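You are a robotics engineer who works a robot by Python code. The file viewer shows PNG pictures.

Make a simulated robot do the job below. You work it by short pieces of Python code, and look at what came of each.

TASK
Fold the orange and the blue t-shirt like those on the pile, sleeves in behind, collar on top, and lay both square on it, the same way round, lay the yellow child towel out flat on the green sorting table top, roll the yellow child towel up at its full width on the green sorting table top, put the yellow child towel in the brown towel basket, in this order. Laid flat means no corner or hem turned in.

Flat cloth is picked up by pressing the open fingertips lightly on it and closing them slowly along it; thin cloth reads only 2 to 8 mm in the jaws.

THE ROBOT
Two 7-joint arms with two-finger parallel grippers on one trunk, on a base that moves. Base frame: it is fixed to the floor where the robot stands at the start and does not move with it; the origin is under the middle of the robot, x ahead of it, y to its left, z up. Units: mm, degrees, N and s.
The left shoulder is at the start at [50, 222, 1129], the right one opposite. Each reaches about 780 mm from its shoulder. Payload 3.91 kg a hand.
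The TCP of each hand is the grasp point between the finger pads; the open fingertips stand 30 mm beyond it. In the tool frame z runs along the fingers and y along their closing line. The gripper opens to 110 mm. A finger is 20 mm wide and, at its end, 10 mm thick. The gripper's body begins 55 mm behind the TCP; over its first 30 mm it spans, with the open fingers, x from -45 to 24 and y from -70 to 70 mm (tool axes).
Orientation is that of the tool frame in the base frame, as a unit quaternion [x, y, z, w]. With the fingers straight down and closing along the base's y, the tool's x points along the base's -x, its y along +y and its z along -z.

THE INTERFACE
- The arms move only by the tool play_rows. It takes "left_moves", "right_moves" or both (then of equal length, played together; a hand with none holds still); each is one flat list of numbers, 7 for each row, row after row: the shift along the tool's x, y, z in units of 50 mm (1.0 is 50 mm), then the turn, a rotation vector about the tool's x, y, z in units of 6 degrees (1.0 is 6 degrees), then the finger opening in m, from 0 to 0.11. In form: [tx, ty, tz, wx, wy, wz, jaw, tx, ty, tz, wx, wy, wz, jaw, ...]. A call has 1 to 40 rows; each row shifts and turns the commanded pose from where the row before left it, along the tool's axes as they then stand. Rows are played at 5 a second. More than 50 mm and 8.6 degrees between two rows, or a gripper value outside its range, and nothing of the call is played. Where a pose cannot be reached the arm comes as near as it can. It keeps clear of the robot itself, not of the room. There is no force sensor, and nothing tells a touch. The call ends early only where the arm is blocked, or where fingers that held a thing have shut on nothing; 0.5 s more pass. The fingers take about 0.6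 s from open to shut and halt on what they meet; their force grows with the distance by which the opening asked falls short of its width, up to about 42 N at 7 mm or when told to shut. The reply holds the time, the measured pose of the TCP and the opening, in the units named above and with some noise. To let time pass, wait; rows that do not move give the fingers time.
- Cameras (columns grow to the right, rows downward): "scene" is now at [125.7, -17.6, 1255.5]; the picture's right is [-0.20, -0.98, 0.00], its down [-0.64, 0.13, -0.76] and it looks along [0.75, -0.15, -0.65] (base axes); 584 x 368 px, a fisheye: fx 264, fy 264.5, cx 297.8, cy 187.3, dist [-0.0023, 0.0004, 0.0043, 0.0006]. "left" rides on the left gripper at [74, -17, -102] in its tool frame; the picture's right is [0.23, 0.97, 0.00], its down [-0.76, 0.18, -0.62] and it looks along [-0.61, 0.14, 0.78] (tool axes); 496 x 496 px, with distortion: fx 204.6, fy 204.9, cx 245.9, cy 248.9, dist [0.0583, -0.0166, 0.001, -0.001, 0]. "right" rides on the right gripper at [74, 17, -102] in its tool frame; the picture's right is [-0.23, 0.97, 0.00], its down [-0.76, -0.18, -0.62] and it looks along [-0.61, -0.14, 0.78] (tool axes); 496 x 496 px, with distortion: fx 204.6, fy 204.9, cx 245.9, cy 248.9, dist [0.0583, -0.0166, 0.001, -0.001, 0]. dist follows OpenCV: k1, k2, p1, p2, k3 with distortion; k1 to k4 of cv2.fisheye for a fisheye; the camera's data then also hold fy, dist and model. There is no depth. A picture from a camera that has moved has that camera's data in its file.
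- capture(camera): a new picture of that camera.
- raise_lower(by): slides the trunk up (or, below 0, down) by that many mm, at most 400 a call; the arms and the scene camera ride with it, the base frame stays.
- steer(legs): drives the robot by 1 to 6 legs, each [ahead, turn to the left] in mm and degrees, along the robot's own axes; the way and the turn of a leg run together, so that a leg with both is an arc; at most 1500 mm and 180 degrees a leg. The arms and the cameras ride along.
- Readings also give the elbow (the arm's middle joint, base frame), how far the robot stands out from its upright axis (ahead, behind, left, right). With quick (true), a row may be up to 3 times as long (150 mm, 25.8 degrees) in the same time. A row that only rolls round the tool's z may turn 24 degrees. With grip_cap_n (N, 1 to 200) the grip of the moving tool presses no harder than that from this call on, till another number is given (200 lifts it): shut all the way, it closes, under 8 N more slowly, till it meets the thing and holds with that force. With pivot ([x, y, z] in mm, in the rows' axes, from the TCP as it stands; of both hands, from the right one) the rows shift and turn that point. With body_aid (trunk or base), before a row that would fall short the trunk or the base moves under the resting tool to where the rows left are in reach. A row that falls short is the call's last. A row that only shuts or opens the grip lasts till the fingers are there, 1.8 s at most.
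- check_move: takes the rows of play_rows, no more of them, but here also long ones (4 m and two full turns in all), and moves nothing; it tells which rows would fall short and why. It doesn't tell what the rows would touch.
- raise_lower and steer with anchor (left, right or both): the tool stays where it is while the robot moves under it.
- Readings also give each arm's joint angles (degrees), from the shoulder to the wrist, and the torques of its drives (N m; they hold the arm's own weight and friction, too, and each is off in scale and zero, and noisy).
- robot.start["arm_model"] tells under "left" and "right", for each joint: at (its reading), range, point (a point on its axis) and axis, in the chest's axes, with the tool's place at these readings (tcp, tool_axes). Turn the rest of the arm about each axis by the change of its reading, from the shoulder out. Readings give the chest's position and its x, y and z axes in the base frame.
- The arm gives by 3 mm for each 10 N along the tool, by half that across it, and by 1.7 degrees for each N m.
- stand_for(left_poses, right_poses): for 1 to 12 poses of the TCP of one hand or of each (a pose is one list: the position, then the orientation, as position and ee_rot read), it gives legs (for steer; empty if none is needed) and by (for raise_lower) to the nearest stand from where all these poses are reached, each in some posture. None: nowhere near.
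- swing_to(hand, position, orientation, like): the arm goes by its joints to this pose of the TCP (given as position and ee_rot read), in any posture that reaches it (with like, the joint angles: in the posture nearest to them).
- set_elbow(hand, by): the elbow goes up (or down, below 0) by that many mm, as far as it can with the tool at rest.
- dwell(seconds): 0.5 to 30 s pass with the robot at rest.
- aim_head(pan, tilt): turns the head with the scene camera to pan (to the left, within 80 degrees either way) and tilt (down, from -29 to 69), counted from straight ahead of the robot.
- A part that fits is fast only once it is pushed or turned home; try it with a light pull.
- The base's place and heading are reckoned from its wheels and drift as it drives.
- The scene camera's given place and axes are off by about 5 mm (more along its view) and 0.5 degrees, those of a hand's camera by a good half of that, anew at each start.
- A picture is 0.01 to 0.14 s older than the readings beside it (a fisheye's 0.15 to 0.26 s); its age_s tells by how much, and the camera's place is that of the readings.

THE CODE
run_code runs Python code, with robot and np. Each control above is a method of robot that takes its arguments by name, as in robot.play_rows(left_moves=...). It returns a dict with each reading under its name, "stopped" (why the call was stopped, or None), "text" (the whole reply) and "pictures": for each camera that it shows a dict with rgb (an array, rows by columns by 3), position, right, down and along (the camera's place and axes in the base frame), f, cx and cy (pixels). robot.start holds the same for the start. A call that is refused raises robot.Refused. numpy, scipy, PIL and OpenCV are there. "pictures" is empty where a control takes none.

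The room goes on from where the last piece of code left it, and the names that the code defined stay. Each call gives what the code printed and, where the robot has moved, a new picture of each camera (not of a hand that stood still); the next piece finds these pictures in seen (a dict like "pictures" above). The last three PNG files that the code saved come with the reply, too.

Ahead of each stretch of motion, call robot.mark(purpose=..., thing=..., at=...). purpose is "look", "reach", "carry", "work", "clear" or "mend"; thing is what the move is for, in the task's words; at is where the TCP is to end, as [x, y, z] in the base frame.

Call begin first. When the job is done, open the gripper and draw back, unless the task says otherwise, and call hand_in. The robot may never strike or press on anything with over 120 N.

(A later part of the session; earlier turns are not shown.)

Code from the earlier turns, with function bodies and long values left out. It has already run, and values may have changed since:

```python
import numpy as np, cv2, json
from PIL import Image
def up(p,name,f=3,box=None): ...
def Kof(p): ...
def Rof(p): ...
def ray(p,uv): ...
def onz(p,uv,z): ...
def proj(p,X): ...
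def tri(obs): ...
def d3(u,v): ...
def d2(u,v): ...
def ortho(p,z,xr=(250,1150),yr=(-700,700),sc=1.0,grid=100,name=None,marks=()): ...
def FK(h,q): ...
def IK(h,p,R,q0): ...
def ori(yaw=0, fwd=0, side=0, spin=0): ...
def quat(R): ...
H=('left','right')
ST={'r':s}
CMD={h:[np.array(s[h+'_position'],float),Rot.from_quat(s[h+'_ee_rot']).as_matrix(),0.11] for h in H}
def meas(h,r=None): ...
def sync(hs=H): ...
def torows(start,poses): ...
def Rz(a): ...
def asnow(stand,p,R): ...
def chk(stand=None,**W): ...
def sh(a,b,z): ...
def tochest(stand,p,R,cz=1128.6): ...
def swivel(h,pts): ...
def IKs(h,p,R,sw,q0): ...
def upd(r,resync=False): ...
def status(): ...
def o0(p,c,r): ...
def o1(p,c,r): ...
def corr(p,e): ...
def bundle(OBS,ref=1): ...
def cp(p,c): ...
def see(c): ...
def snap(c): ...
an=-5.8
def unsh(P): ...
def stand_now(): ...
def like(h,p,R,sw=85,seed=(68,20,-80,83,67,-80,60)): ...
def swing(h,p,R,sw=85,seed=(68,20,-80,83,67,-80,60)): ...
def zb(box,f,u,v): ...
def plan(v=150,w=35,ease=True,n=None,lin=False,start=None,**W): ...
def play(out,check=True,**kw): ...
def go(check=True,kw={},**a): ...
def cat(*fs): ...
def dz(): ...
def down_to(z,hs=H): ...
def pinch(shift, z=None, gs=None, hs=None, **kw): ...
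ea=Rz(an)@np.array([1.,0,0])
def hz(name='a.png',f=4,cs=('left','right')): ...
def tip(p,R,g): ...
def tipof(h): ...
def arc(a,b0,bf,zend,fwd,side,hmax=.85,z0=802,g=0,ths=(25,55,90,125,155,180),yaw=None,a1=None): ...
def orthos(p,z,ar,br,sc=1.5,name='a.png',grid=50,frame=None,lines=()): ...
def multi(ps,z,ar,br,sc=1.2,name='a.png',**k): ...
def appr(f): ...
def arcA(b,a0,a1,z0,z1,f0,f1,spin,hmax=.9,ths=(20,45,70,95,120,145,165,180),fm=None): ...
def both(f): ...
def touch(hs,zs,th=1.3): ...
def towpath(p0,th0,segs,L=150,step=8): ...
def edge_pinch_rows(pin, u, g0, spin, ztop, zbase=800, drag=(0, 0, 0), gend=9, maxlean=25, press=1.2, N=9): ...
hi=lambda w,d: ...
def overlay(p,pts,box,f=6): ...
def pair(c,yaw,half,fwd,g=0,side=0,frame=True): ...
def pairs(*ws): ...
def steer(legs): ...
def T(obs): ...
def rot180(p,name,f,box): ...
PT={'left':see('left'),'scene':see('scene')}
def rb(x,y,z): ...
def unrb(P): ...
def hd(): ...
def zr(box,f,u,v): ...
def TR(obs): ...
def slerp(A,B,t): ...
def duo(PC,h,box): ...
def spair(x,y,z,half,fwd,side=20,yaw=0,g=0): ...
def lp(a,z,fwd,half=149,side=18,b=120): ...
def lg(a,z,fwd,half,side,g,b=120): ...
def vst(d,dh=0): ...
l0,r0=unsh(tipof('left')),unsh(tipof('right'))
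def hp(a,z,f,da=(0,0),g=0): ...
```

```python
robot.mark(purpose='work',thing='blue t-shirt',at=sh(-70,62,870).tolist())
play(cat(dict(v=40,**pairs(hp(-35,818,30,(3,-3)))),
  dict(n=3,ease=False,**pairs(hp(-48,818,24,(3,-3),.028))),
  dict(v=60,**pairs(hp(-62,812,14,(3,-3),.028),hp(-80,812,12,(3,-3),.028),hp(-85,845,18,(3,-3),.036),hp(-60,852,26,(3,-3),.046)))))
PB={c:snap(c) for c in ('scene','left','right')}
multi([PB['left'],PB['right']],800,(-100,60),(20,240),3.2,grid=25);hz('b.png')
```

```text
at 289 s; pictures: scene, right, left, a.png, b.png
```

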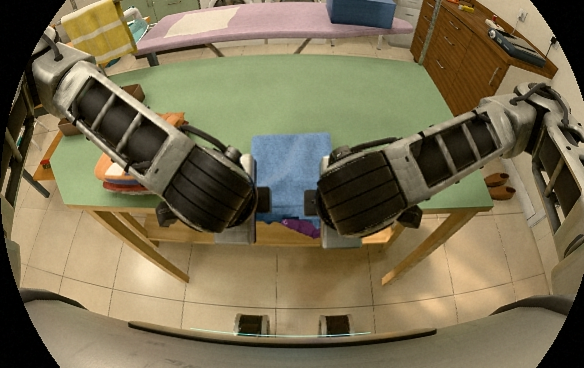

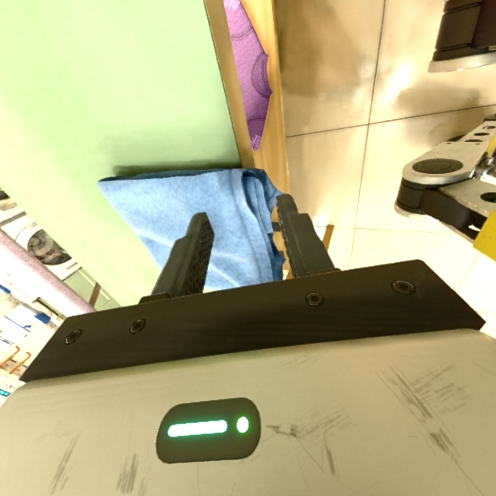

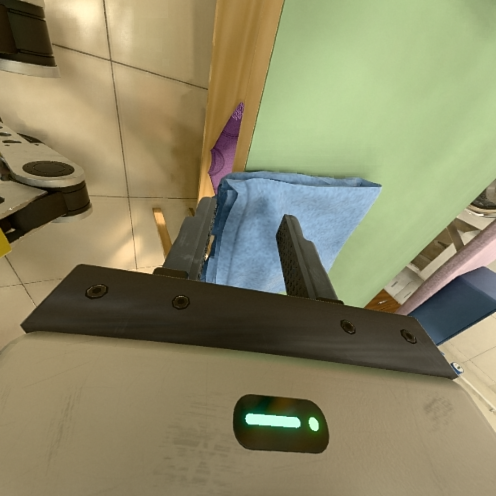

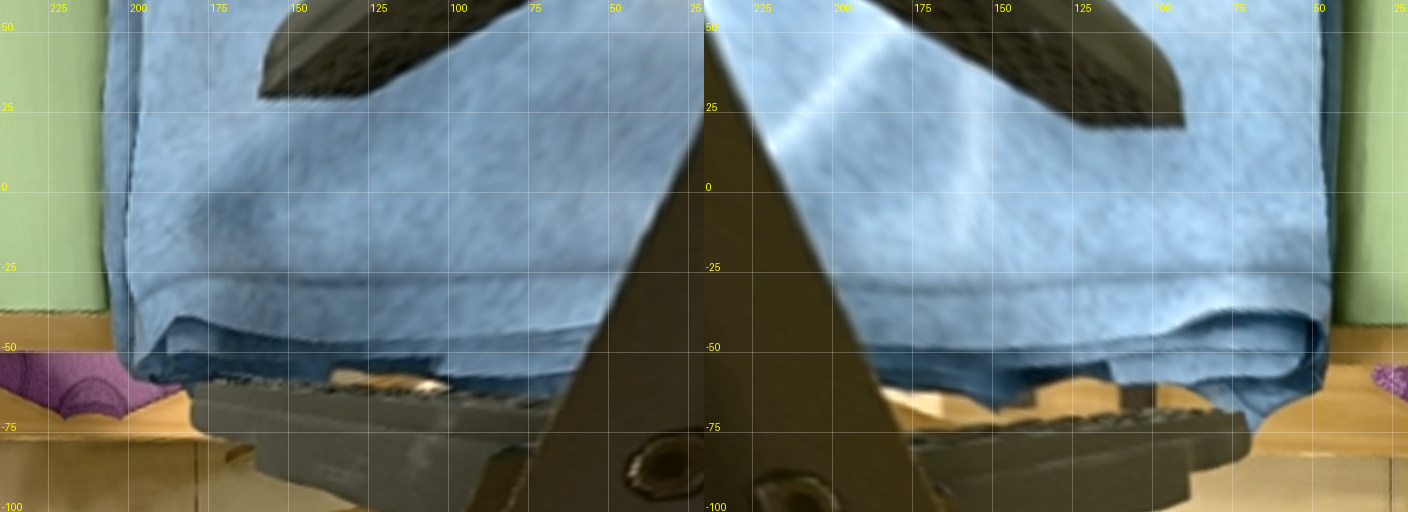

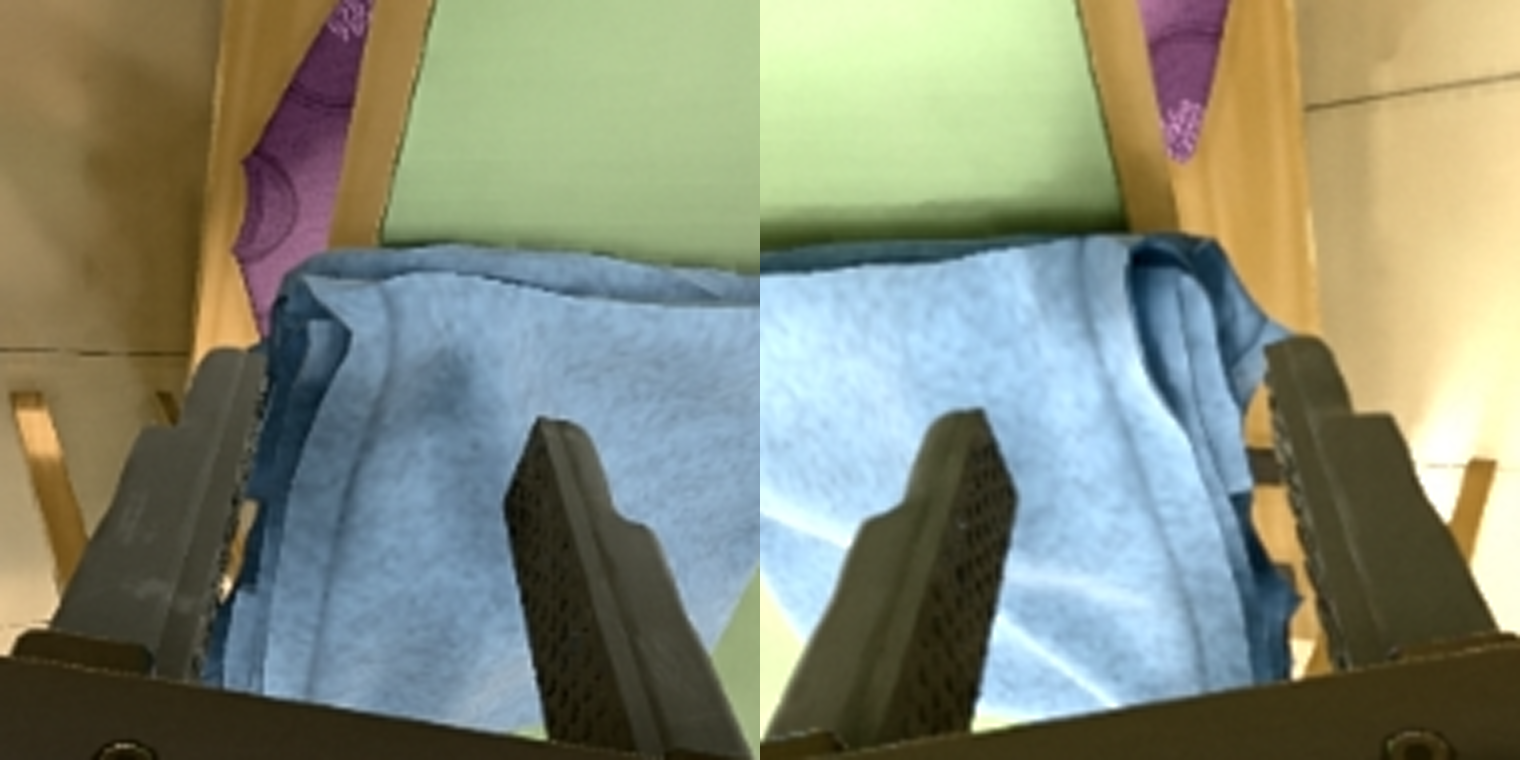

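```python
def lean_pinch(a,b,z,g0,spin,ln=30,N=8,gend=9):
    y=ea*np.cos(np.radians(ln))+np.array([0,0,np.sin(np.radians(ln))]);R=ori(an,ln,0,spin)
    rows=[tip(sh(a,b,z)-y*g/2,R,g/1000) for g in np.linspace(g0,gend,N+1)]
    return rows+[(rows[-1][0],R,0.)]*2
EL=lean_pinch(-27,191,808.8,54,-90);ER=lean_pinch(-30,63,808.8,62,90)
robot.mark(purpose='reach',thing='blue t-shirt',at=ER[0][0].tolist())
play(cat(dict(v=80,left=[hi(EL[0],30)],right=[hi(ER[0],30)]),dict(v=45,left=[EL[0]],right=[ER[0]])));dz();hz('a.png',3)
robot.mark(purpose='carry',thing='blue t-shirt',at=ER[-1][0].tolist())
play({'left':EL[1:],'right':ER[1:]});dz();hz('b.png')
```

```text
left cmd [340.  -83.4 821.3] err [0.2 0.2 0.5] gap 54.7 tq [9.42, 0.2, 4.69, 1.63, -0.31, -0.34, 0.03]
right cmd [ 320.6 -210.1  819.3] err [ 0.6 -0.5  0.4] gap 62.2 tq [8.57, 0.31, 4.25, 2.25, -0.25, -0.21, 0.03]
left cmd [359.3 -85.3 832.5] err [-4.7  0.5  1.3] gap 8.2 tq [11.94, 1.54, 5.54, -2.84, -1.06, -1.05, 0.04]
right cmd [ 343.4 -212.4  832.5] err [-1.   0.5  2. ] gap 8.4 tq [8.36, -0.14, 3.99, 0.98, -0.25, -0.08, -0.01]
at 298 s; pictures: scene, right, left, a.png, b.png
```

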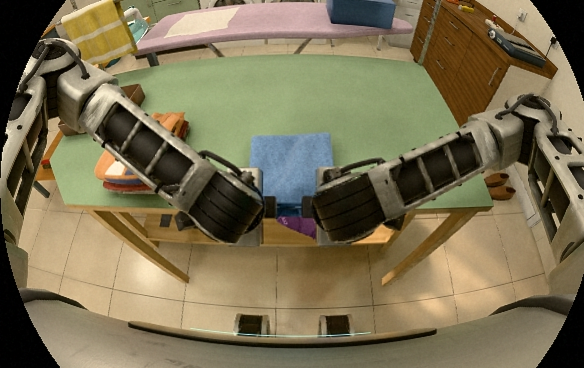

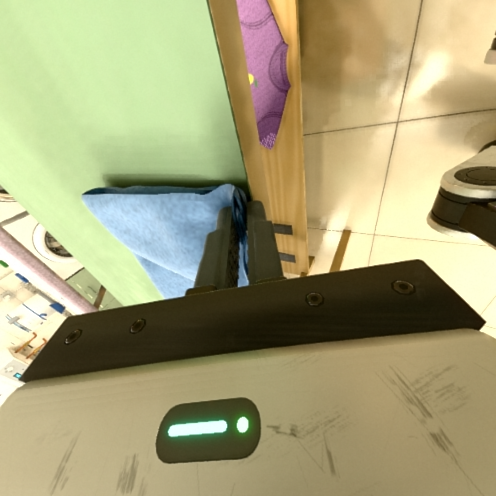

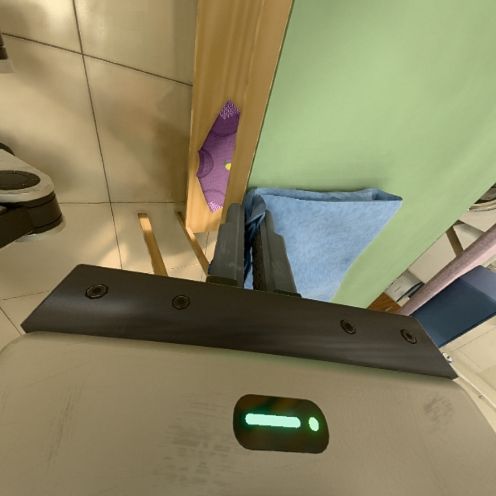

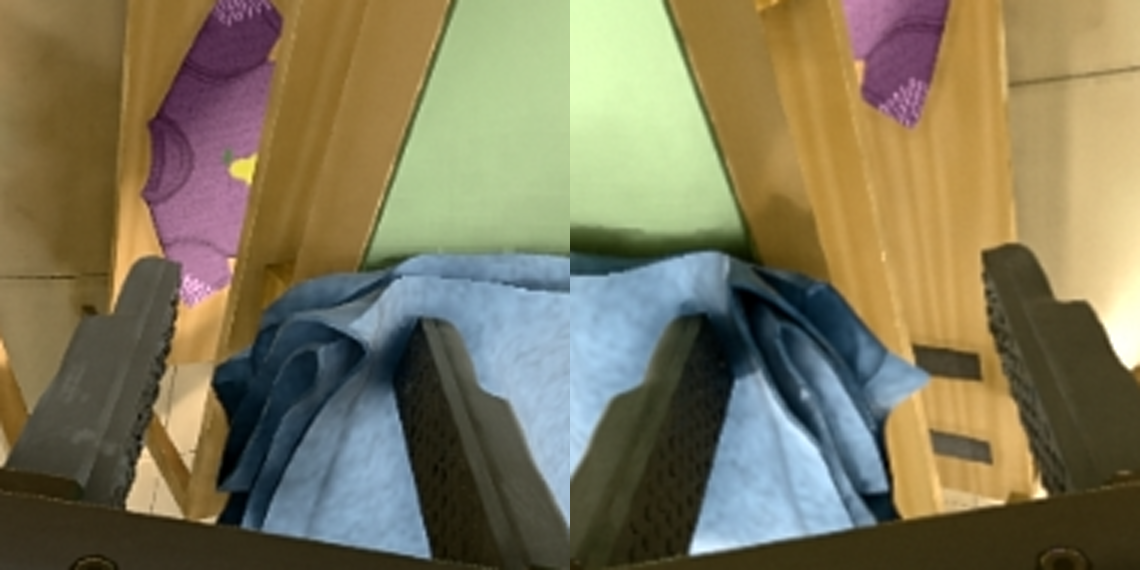

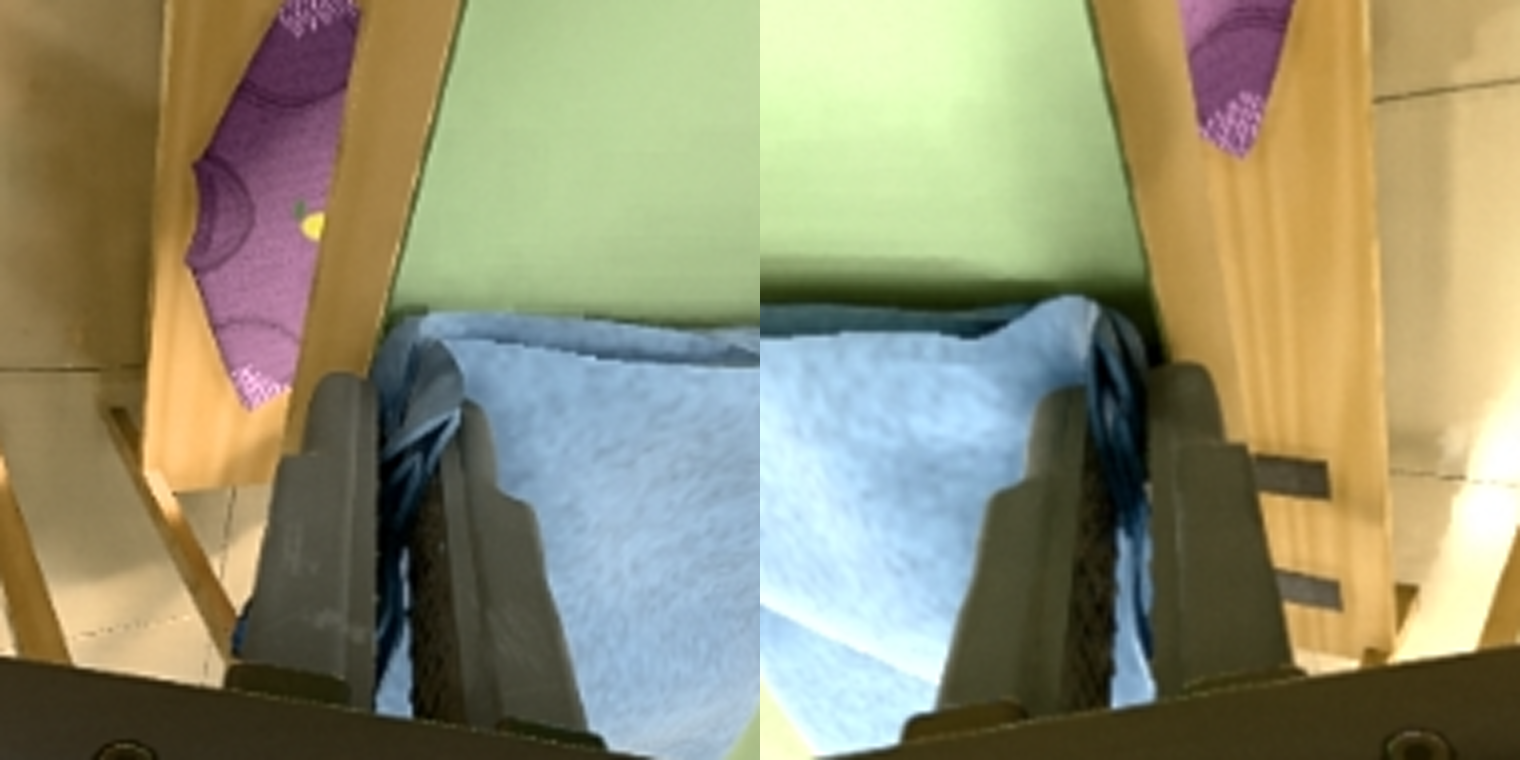

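```python
status()
```

```text
left [354.6, -84.8, 833.8] cmd [359.3 -85.3 832.5] gap 8.2 q [94.5, 18.5, -125.1, 131.1, 43.3, -77.9, 36.1] elb [383.0, 146.0, 1139.0] tq [11.94, 1.54, 5.54, -2.84, -1.06, -1.05, 0.04]
right [342.4, -211.9, 834.5] cmd [ 343.4 -212.4  832.5] gap 8.4 q [78.5, 24.7, -110.4, 130.1, 37.2, -89.1, 22.5] elb [296.0, -479.0, 1066.0] tq [8.36, -0.14, 3.99, 0.98, -0.25, -0.08, -0.01]
t 298.1 base [16.5, -115.4, -6.3] chest [13.0, -115.3, 1128.1] head [-0.1, 56.0]
at 298 s; pictures: none, as the robot has not moved
```

```python
s=snap('scene');l=snap('left');r=snap('right')
up(s,'s.png',2,(0,0,584,368))
Image.fromarray(np.hstack([l['rgb'],r['rgb']])).save('h.png')
for h in H: print(h,unsh(tipof(h)).round(1))
ws=[pair((-31,127,835),0,64,28),pair((-10,127,900),0,64,20),pair((40,127,965),0,64,10),pair((90,127,1010),0,64,3),pair((100,127,1075),0,64,0)]
print(chk(**pairs(*ws)))
```

```text
left [-30.9 191.  806.6]
right [-33.9  63.  806.6]
every row is in reach
at 298 s; pictures: scene, s.png, h.png
```

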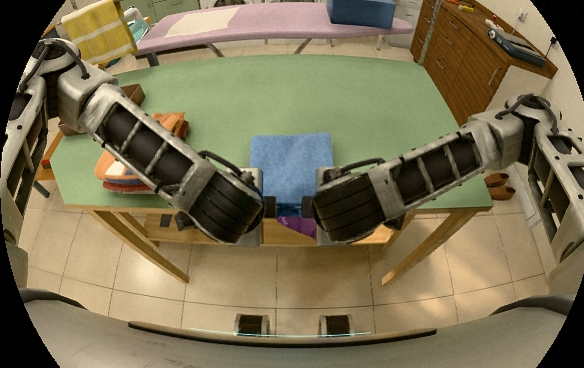

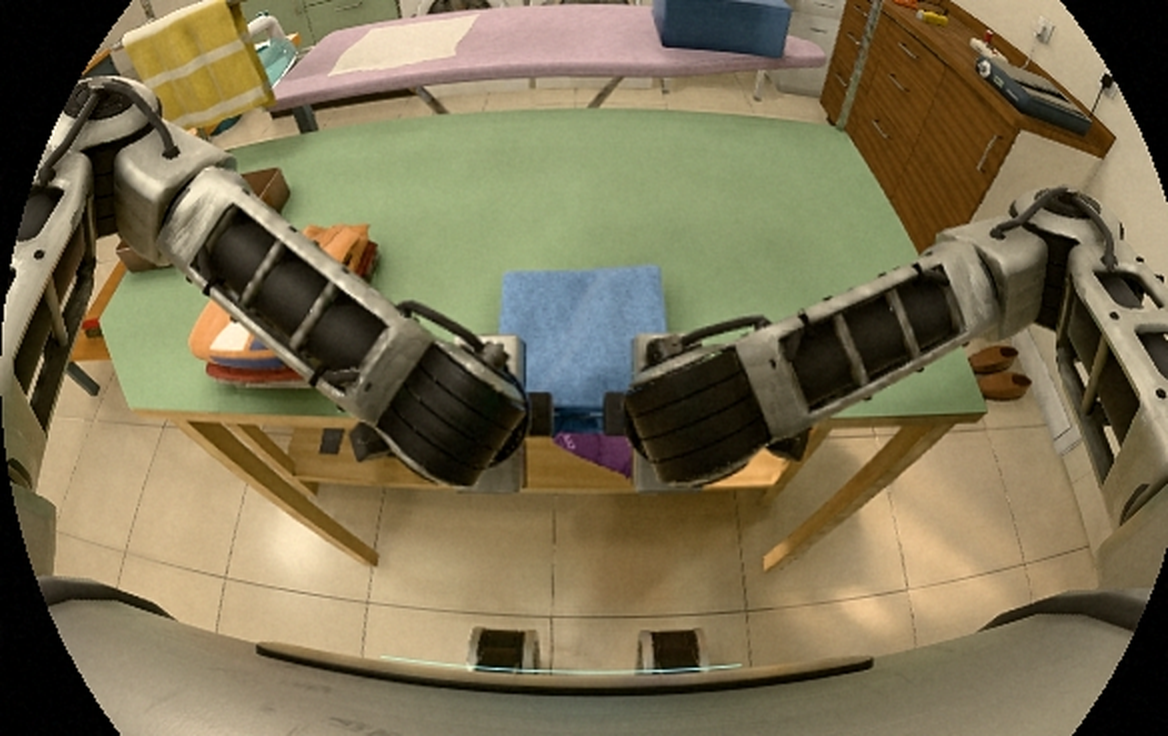

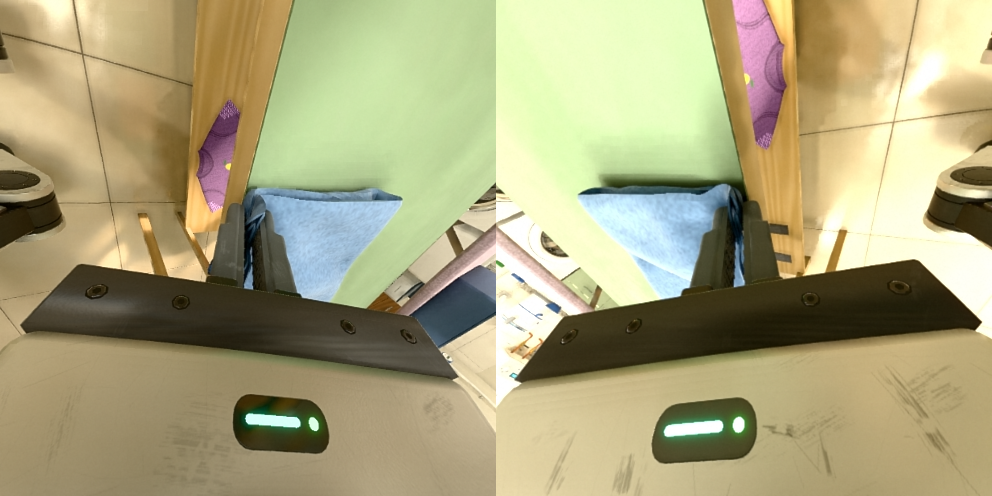

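```python
robot.mark(purpose="carry",thing="blue t-shirt",at=list(sh(60,127,1100)))
ws=[pair((-34,127,832),-1,64,29),pair((-15,127,895),-0.5,64,21),pair((30,127,960),0,64,11),pair((62,127,1010),0,64,3),pair((60,127,1085),0,64,0)]
go(v=130,w=30,**pairs(*ws))
dz()
s=snap('scene');l=snap('left');r=snap('right')
up(s,'s.png',2,(0,0,584,368))
Image.fromarray(np.hstack([l['rgb'],r['rgb']])).save('h.png')
```

```text
left cmd [ 464.7  -96.1 1115. ] err [0.3 0.3 0.8] gap 6.7 tq [12.27, 0.05, 6.92, -3.07, 0.05, -0.22, 0.02]
right cmd [ 451.8 -223.4 1115. ] err [ 0.2 -0.   0.3] gap 7.4 tq [12.25, 0.92, 5.96, -1.51, -0.06, -0.13, 0.03]
at 301 s; pictures: scene, right, left, s.png, h.png
```

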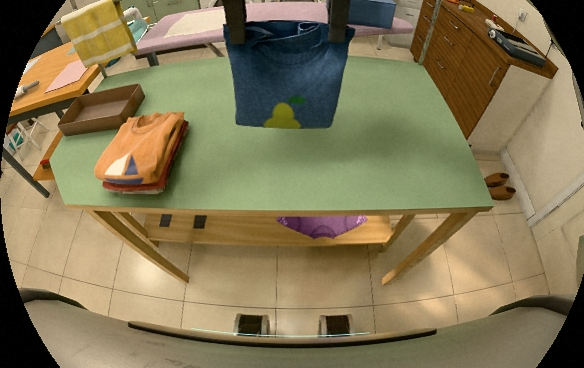

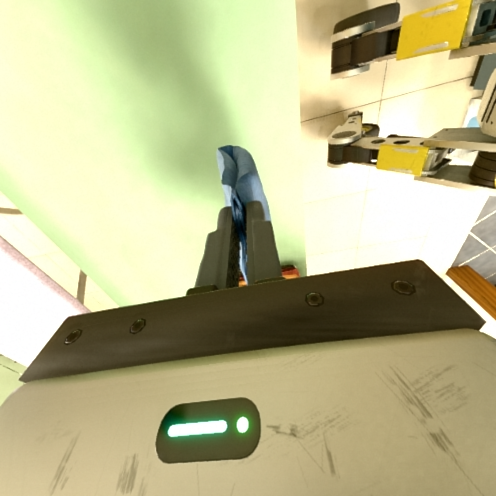

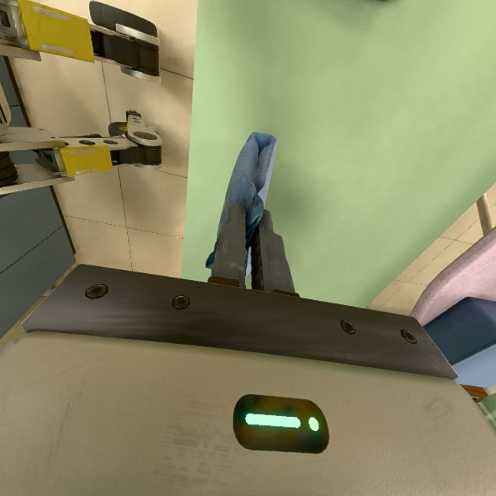

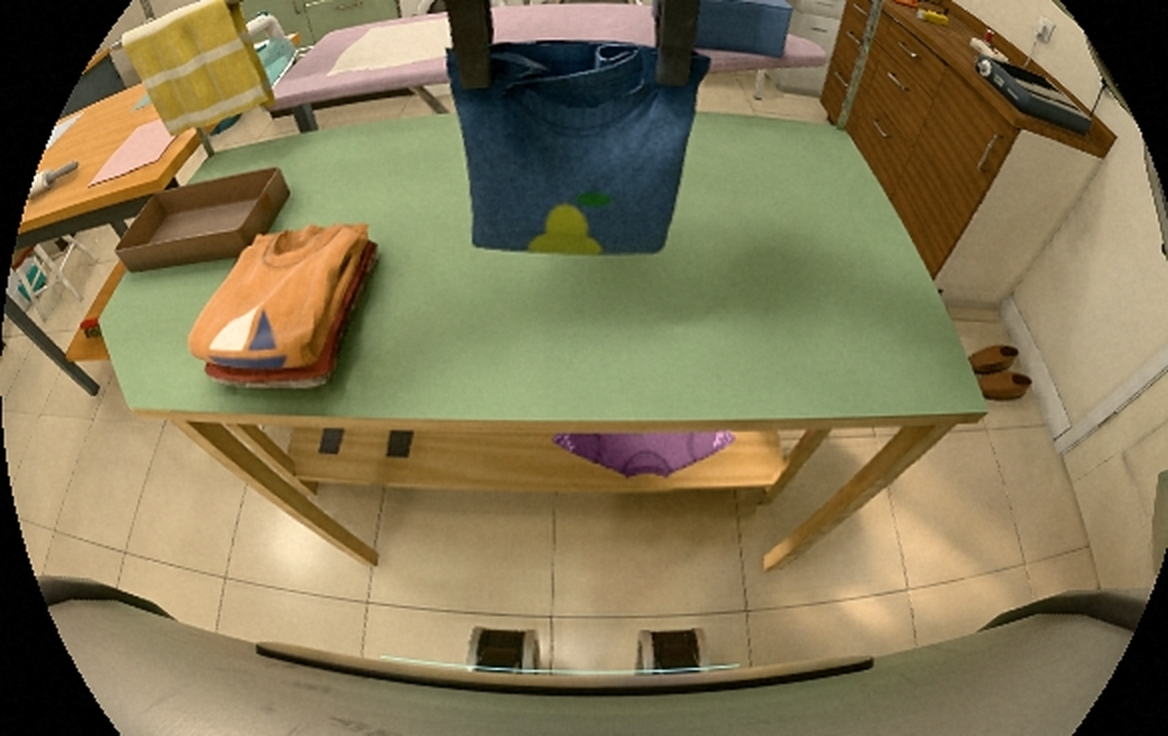

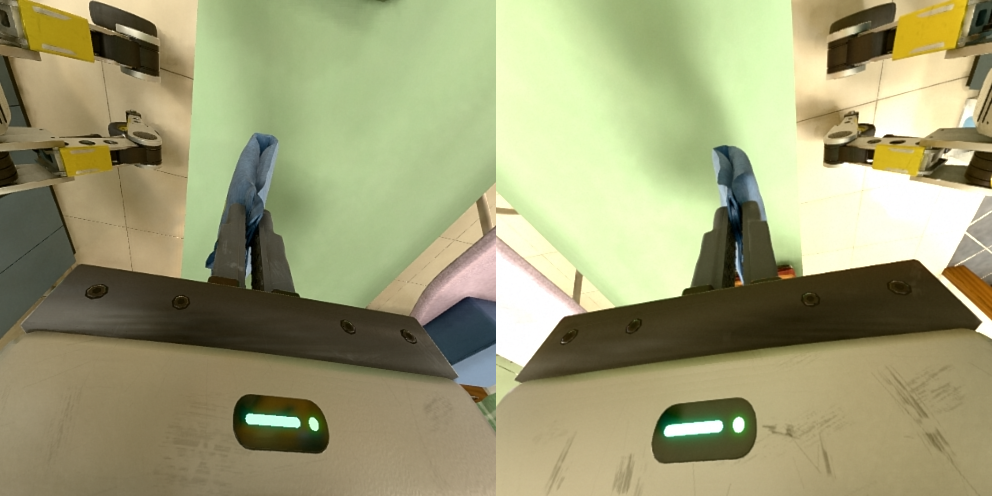

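```python
up(s,'s.png',6,(210,0,370,140))
up(s,'t.png',7,(50,0,170,90))
SB=s
print(PT.keys(),PT['scene']['position'],PT['left']['position'],s['position'])
up(PT['scene'],'p.png',2)
```

```text
dict_keys(['left', 'scene']) [ 299.3  -32.7 1235.6] [ 438.9  310.3 1122.3] [ 120.3 -130.8 1235.1]
at 301 s; pictures: s.png, t.png, p.png
```

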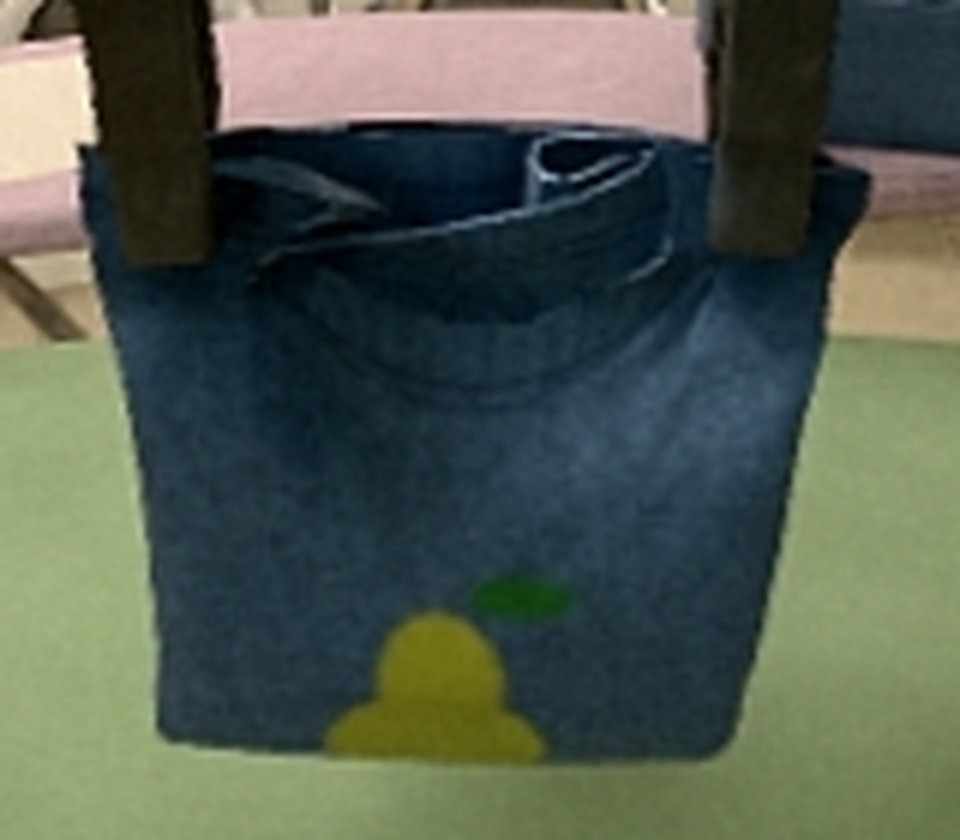

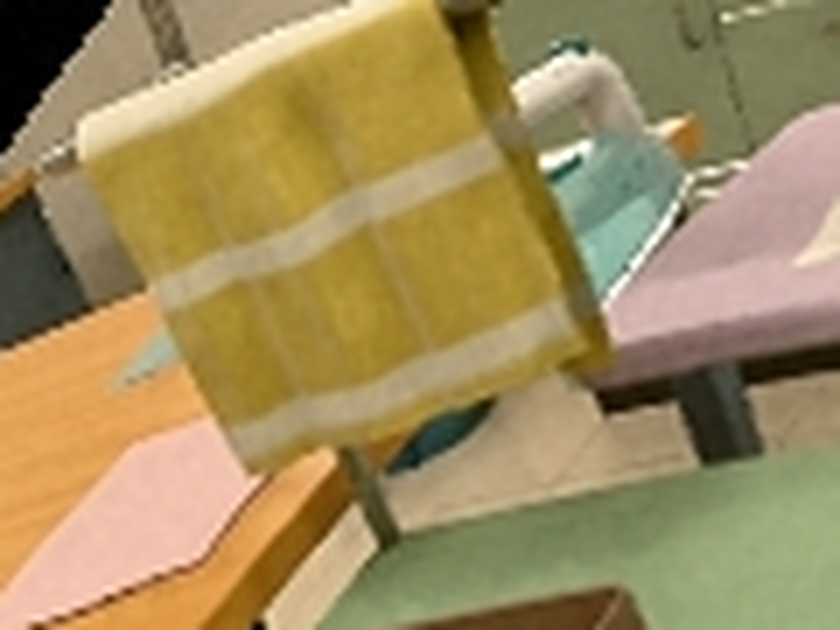

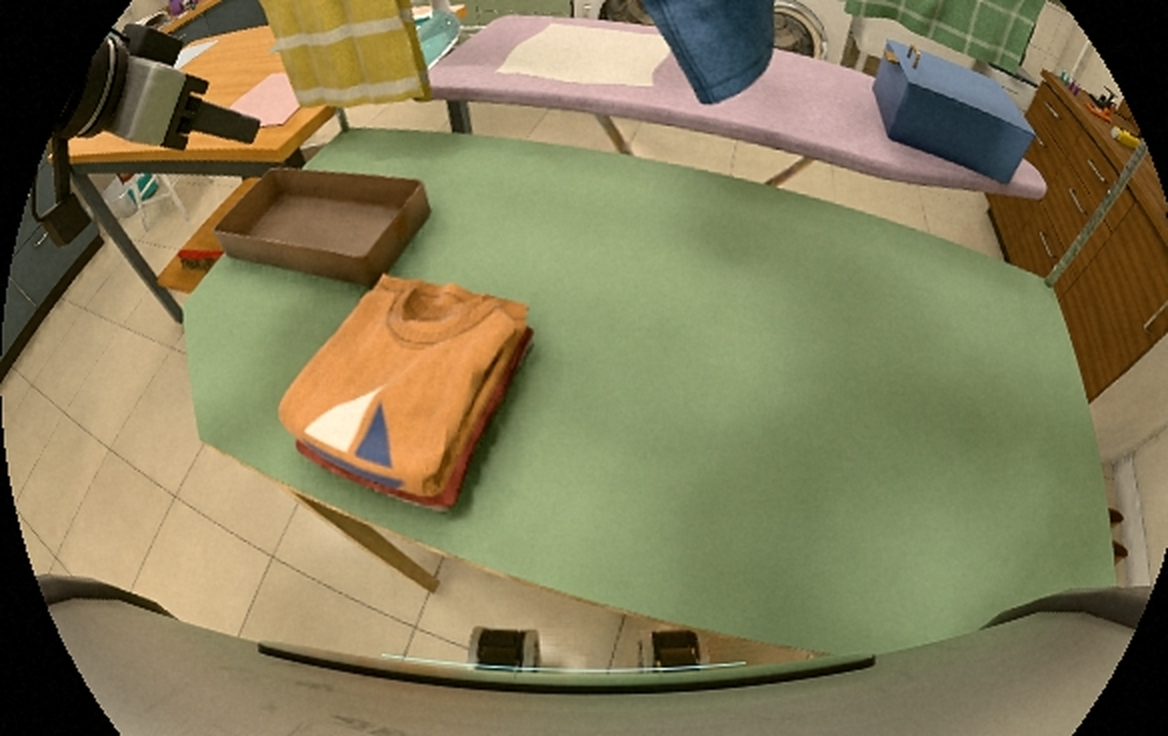

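```python
up(PT['left'],'l.png',2)
up(PT['scene'],'p.png',7,(120,0,240,80))
```

```text
at 301 s; pictures: l.png, p.png
```

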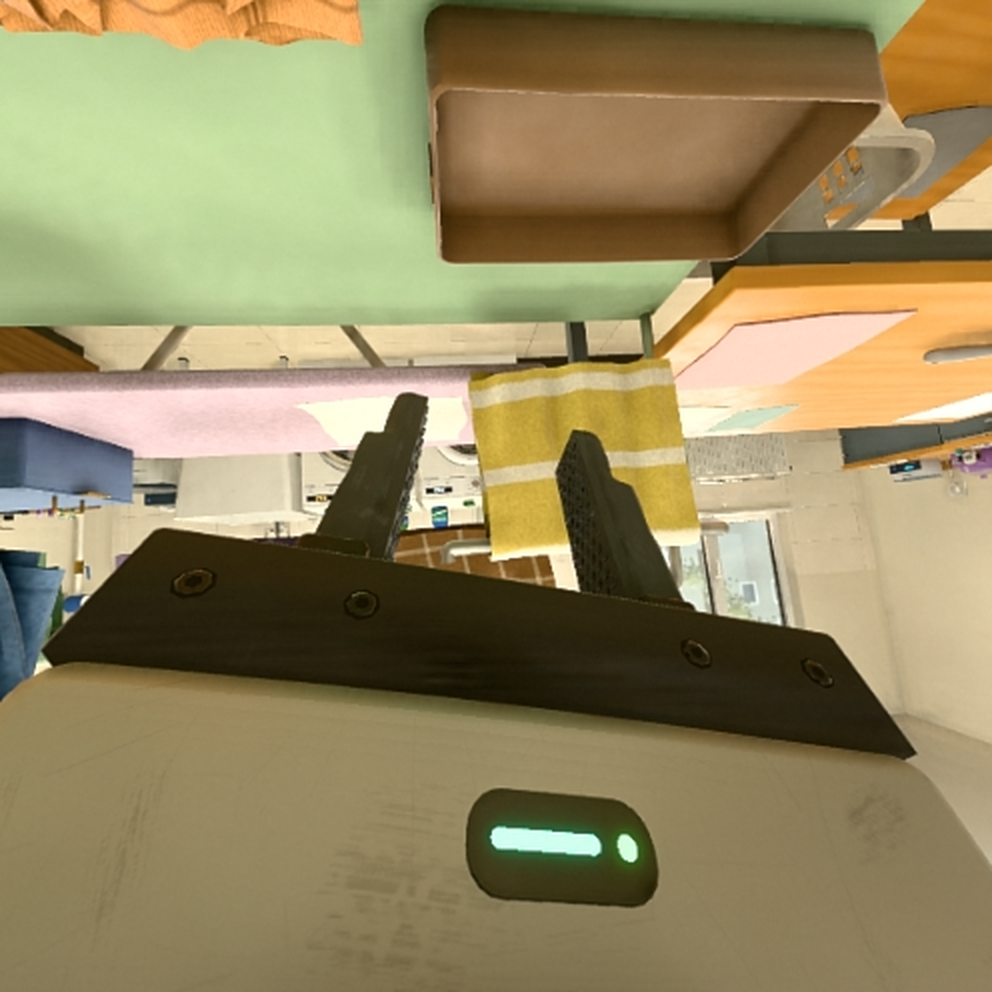

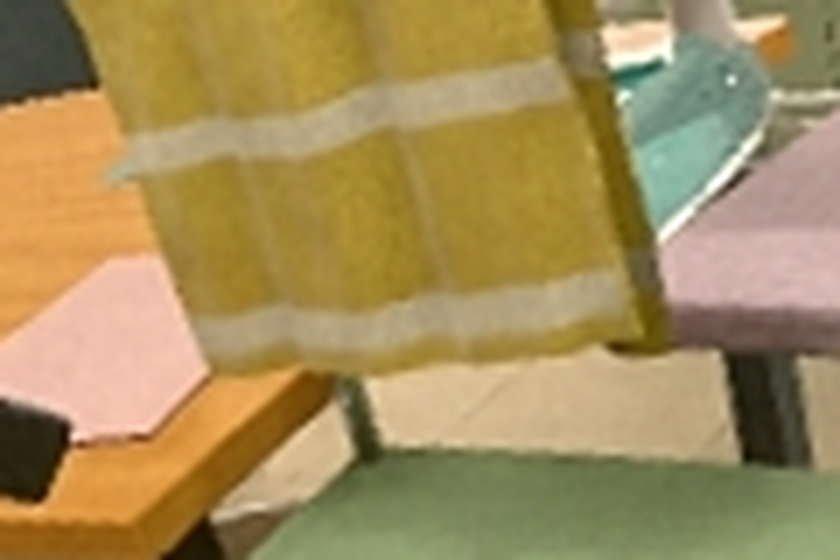

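```python
B1=(50,0);B2=(120,0)
pl=PT['left'];ps=PT['scene']
o={'FL':[(SB,zb(B1,7,248,472)),(ps,zb(B2,7,213,374)),(pl,zb((0,0),2,670,360))],
'FR':[(SB,zb(B1,7,585,340)),(ps,zb(B2,7,643,338)),(pl,zb((0,0),2,470,380))],
'BR':[(SB,zb(B1,7,610,362)),(ps,zb(B2,7,670,349)),(pl,zb((0,0),2,470,374))],
'topL':[(SB,zb(B1,7,80,135)),(pl,zb((0,0),2,699,540))],
'topR':[(SB,zb(B1,7,440,-8)),(pl,zb((0,0),2,493,558))],
'post':[(SB,zb(B1,7,390,545)),(ps,zb(B2,7,372,457)),(pl,zb((0,0),2,647,314))]}
for k,v in o.items(): print(k,T(v))
for k,uv in dict(a=(439,88),b=(880,102),c=(742,258),d=(442,260)).items(): print(k,[unsh(onz(pl,zb((0,0),2,*uv),z)).round(0) for z in (860,875)])
print(T([(pl,zb((0,0),2,439,88)),(ps,zb((0,0),2,375,262))]),T([(pl,zb((0,0),2,882,102)),(ps,zb((0,0),2,216,231))]),T([(pl,zb((0,0),2,742,259)),(ps,zb((0,0),2,272,169))]),T([(pl,zb((0,0),2,442,260)),(ps,zb((0,0),2,423,181))]))
```

```text
FL (array([443.5, 866.8, 918.4]), [5.6, 4.5, 1.4])
FR (array([436.3, 625.6, 939.4]), [5.9, 3.4, 2.7])
BR (array([455.2, 628.1, 922. ]), [2.4, 2.2, 0.5])
topL (array([ 449.5,  876. , 1129.4]), [5.3, 5.3])
topR (array([ 435.9,  635.1, 1130.5]), [5.8, 5.8])
post (array([577.4, 920.4, 783.8]), [5.2, 3.5, 2.1])
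a [array([208., 604., 860.]), array([196., 603., 875.])]
b [array([208., 884., 860.]), array([196., 867., 875.])]
c [array([350., 897., 860.]), array([330., 879., 875.])]
d [array([348., 602., 860.]), array([328., 602., 875.])]
(array([232.6, 605.3, 827.3]), [2.0, 2.0]) (array([230.4, 915.1, 833.8]), [0.6, 0.6]) (array([384.3, 926.3, 833.6]), [1.9, 1.9]) (array([359. , 602.5, 852. ]), [0.2, 0.2])
at 301 s; pictures: none, as the robot has not moved
```

```python
robot.mark(purpose="look",thing="floor on the way to the pile",at=list(CMD['left'][0]))
r=upd(robot.aim_head(pan=55,tilt=45))
print(r['text'])
SL=snap('scene');up(SL,'s.png',2)
orthos(SL,0,(-1100,700),(0,1900),0.5,'f.png',grid=100)
```

```text
time: 303.0
left_position: [465.0, -95.9, 1115.3]
left_ee_rot: [0.743, 0.67, 0.0, 0.001]
left_finger_gap: 6.7
left_joint angles: [119.1, 22.0, -97.0, 84.8, 116.4, -96.5, -26.8]
left_joint torques: [12.61, 0.83, 6.71, -2.77, 0.01, -0.13, 0.02]
left_elbow: [346.0, 164.0, 1263.0]
right_position: [452.1, -223.5, 1115.0]
right_ee_rot: [-0.671, 0.741, 0.0, 0.0]
right_finger_gap: 7.4
right_joint angles: [110.8, 20.0, -85.3, 83.1, 108.4, -103.7, -24.6]
right_joint torques: [12.76, 0.18, 5.61, -1.67, -0.01, -0.07, 0.0]
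right_elbow: [295.0, -454.0, 1231.0]
trunk travel left (down, up): [-370.0, 113.0]
robot x, y, heading: [16.5, -115.4, -6.3]
stands out: [500.0, 290.0, 380.0, 370.0]
chest position: [14.1, -115.5, 1127.5]
chest axes: [[0.9937, -0.1119, 0.0], [0.1119, 0.9937, 0.0], [0.0, 0.0, 1.0]]
head pan, tilt: [54.9, 45.1]
at 303 s; pictures: scene, s.png, f.png
```

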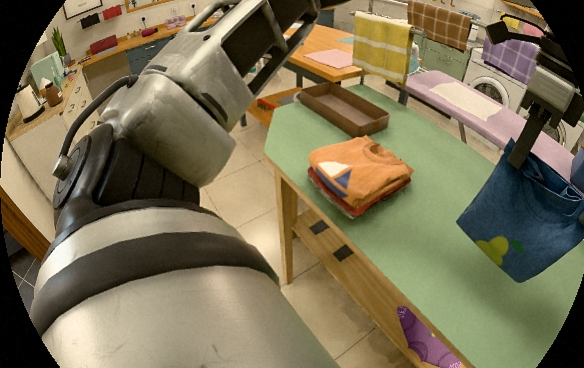

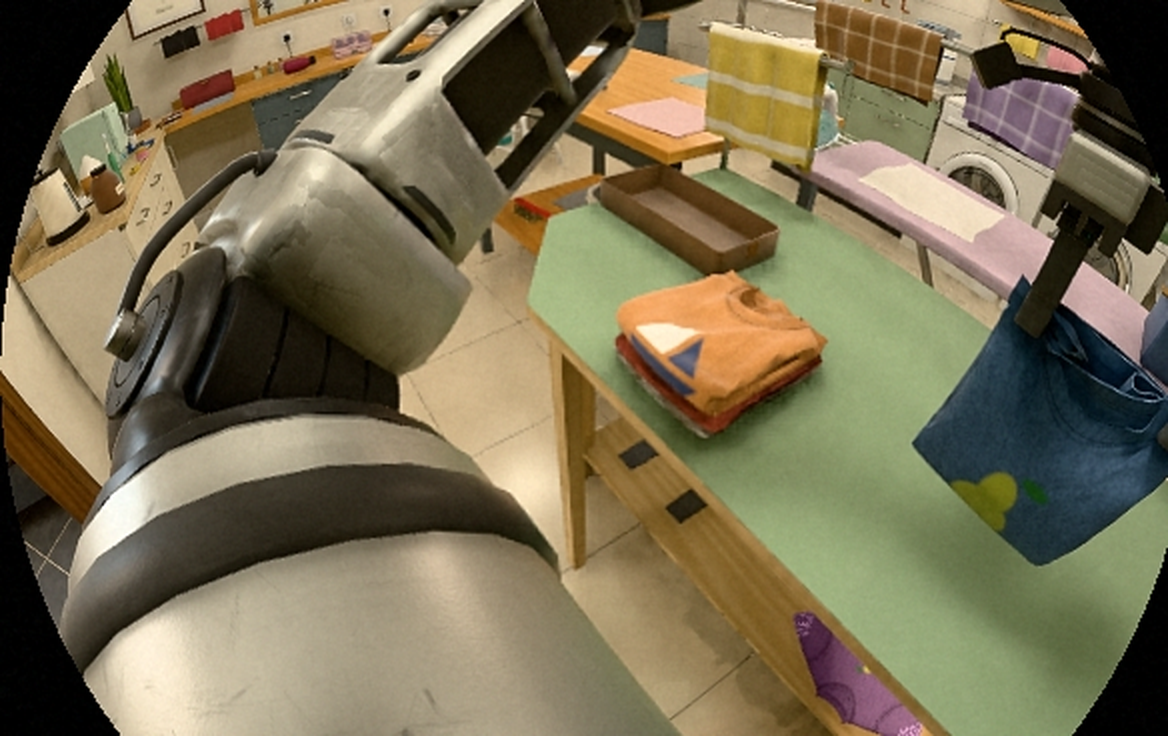

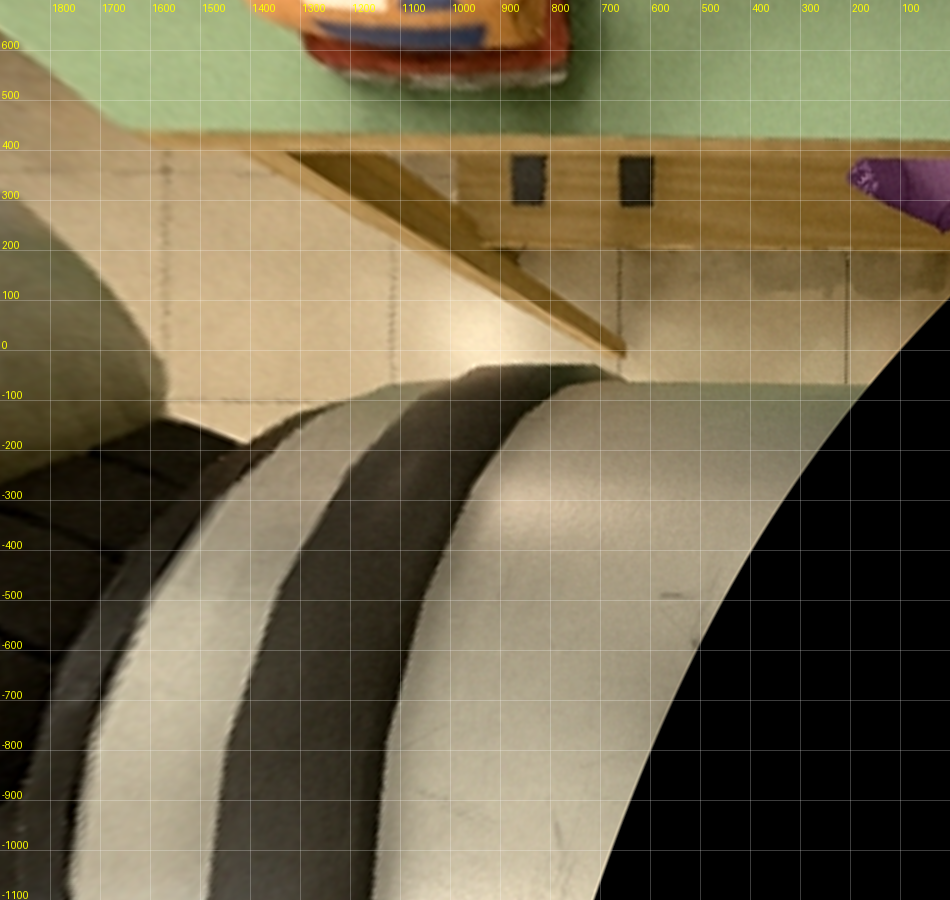

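```python
r=snap('right');l=snap('left')
multi([r,SB,PT['scene']],0,(-1100,700),(0,1900),0.33,'f.png',grid=200)
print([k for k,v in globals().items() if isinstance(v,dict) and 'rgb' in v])
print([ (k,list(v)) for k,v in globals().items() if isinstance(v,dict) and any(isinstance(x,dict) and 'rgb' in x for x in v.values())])
print(robot.start['text'][:1500])
up(r,'r.png',2)
```

```text
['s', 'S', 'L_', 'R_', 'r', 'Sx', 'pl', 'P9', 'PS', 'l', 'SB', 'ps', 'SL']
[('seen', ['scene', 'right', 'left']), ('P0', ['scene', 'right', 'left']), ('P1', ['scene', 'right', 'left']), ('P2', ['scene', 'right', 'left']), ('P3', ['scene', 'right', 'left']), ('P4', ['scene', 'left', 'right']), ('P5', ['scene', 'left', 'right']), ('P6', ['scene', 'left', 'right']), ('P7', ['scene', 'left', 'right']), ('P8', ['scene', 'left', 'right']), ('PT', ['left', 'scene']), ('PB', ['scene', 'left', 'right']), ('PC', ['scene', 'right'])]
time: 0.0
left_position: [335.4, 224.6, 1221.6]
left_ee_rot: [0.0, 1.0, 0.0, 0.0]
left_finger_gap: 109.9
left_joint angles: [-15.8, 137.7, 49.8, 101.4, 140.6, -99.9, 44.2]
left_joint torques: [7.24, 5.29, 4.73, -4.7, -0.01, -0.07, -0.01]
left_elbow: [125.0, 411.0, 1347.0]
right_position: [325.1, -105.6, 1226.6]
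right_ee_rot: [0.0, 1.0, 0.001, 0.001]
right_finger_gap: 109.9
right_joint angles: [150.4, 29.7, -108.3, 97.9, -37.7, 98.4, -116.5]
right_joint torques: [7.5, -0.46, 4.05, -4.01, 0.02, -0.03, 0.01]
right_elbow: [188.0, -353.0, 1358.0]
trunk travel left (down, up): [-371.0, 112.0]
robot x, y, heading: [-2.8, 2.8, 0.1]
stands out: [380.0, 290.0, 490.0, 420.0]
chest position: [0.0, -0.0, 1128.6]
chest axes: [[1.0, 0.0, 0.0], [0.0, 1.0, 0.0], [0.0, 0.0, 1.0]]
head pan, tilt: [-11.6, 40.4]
at 303 s; pictures: f.png, r.png
```

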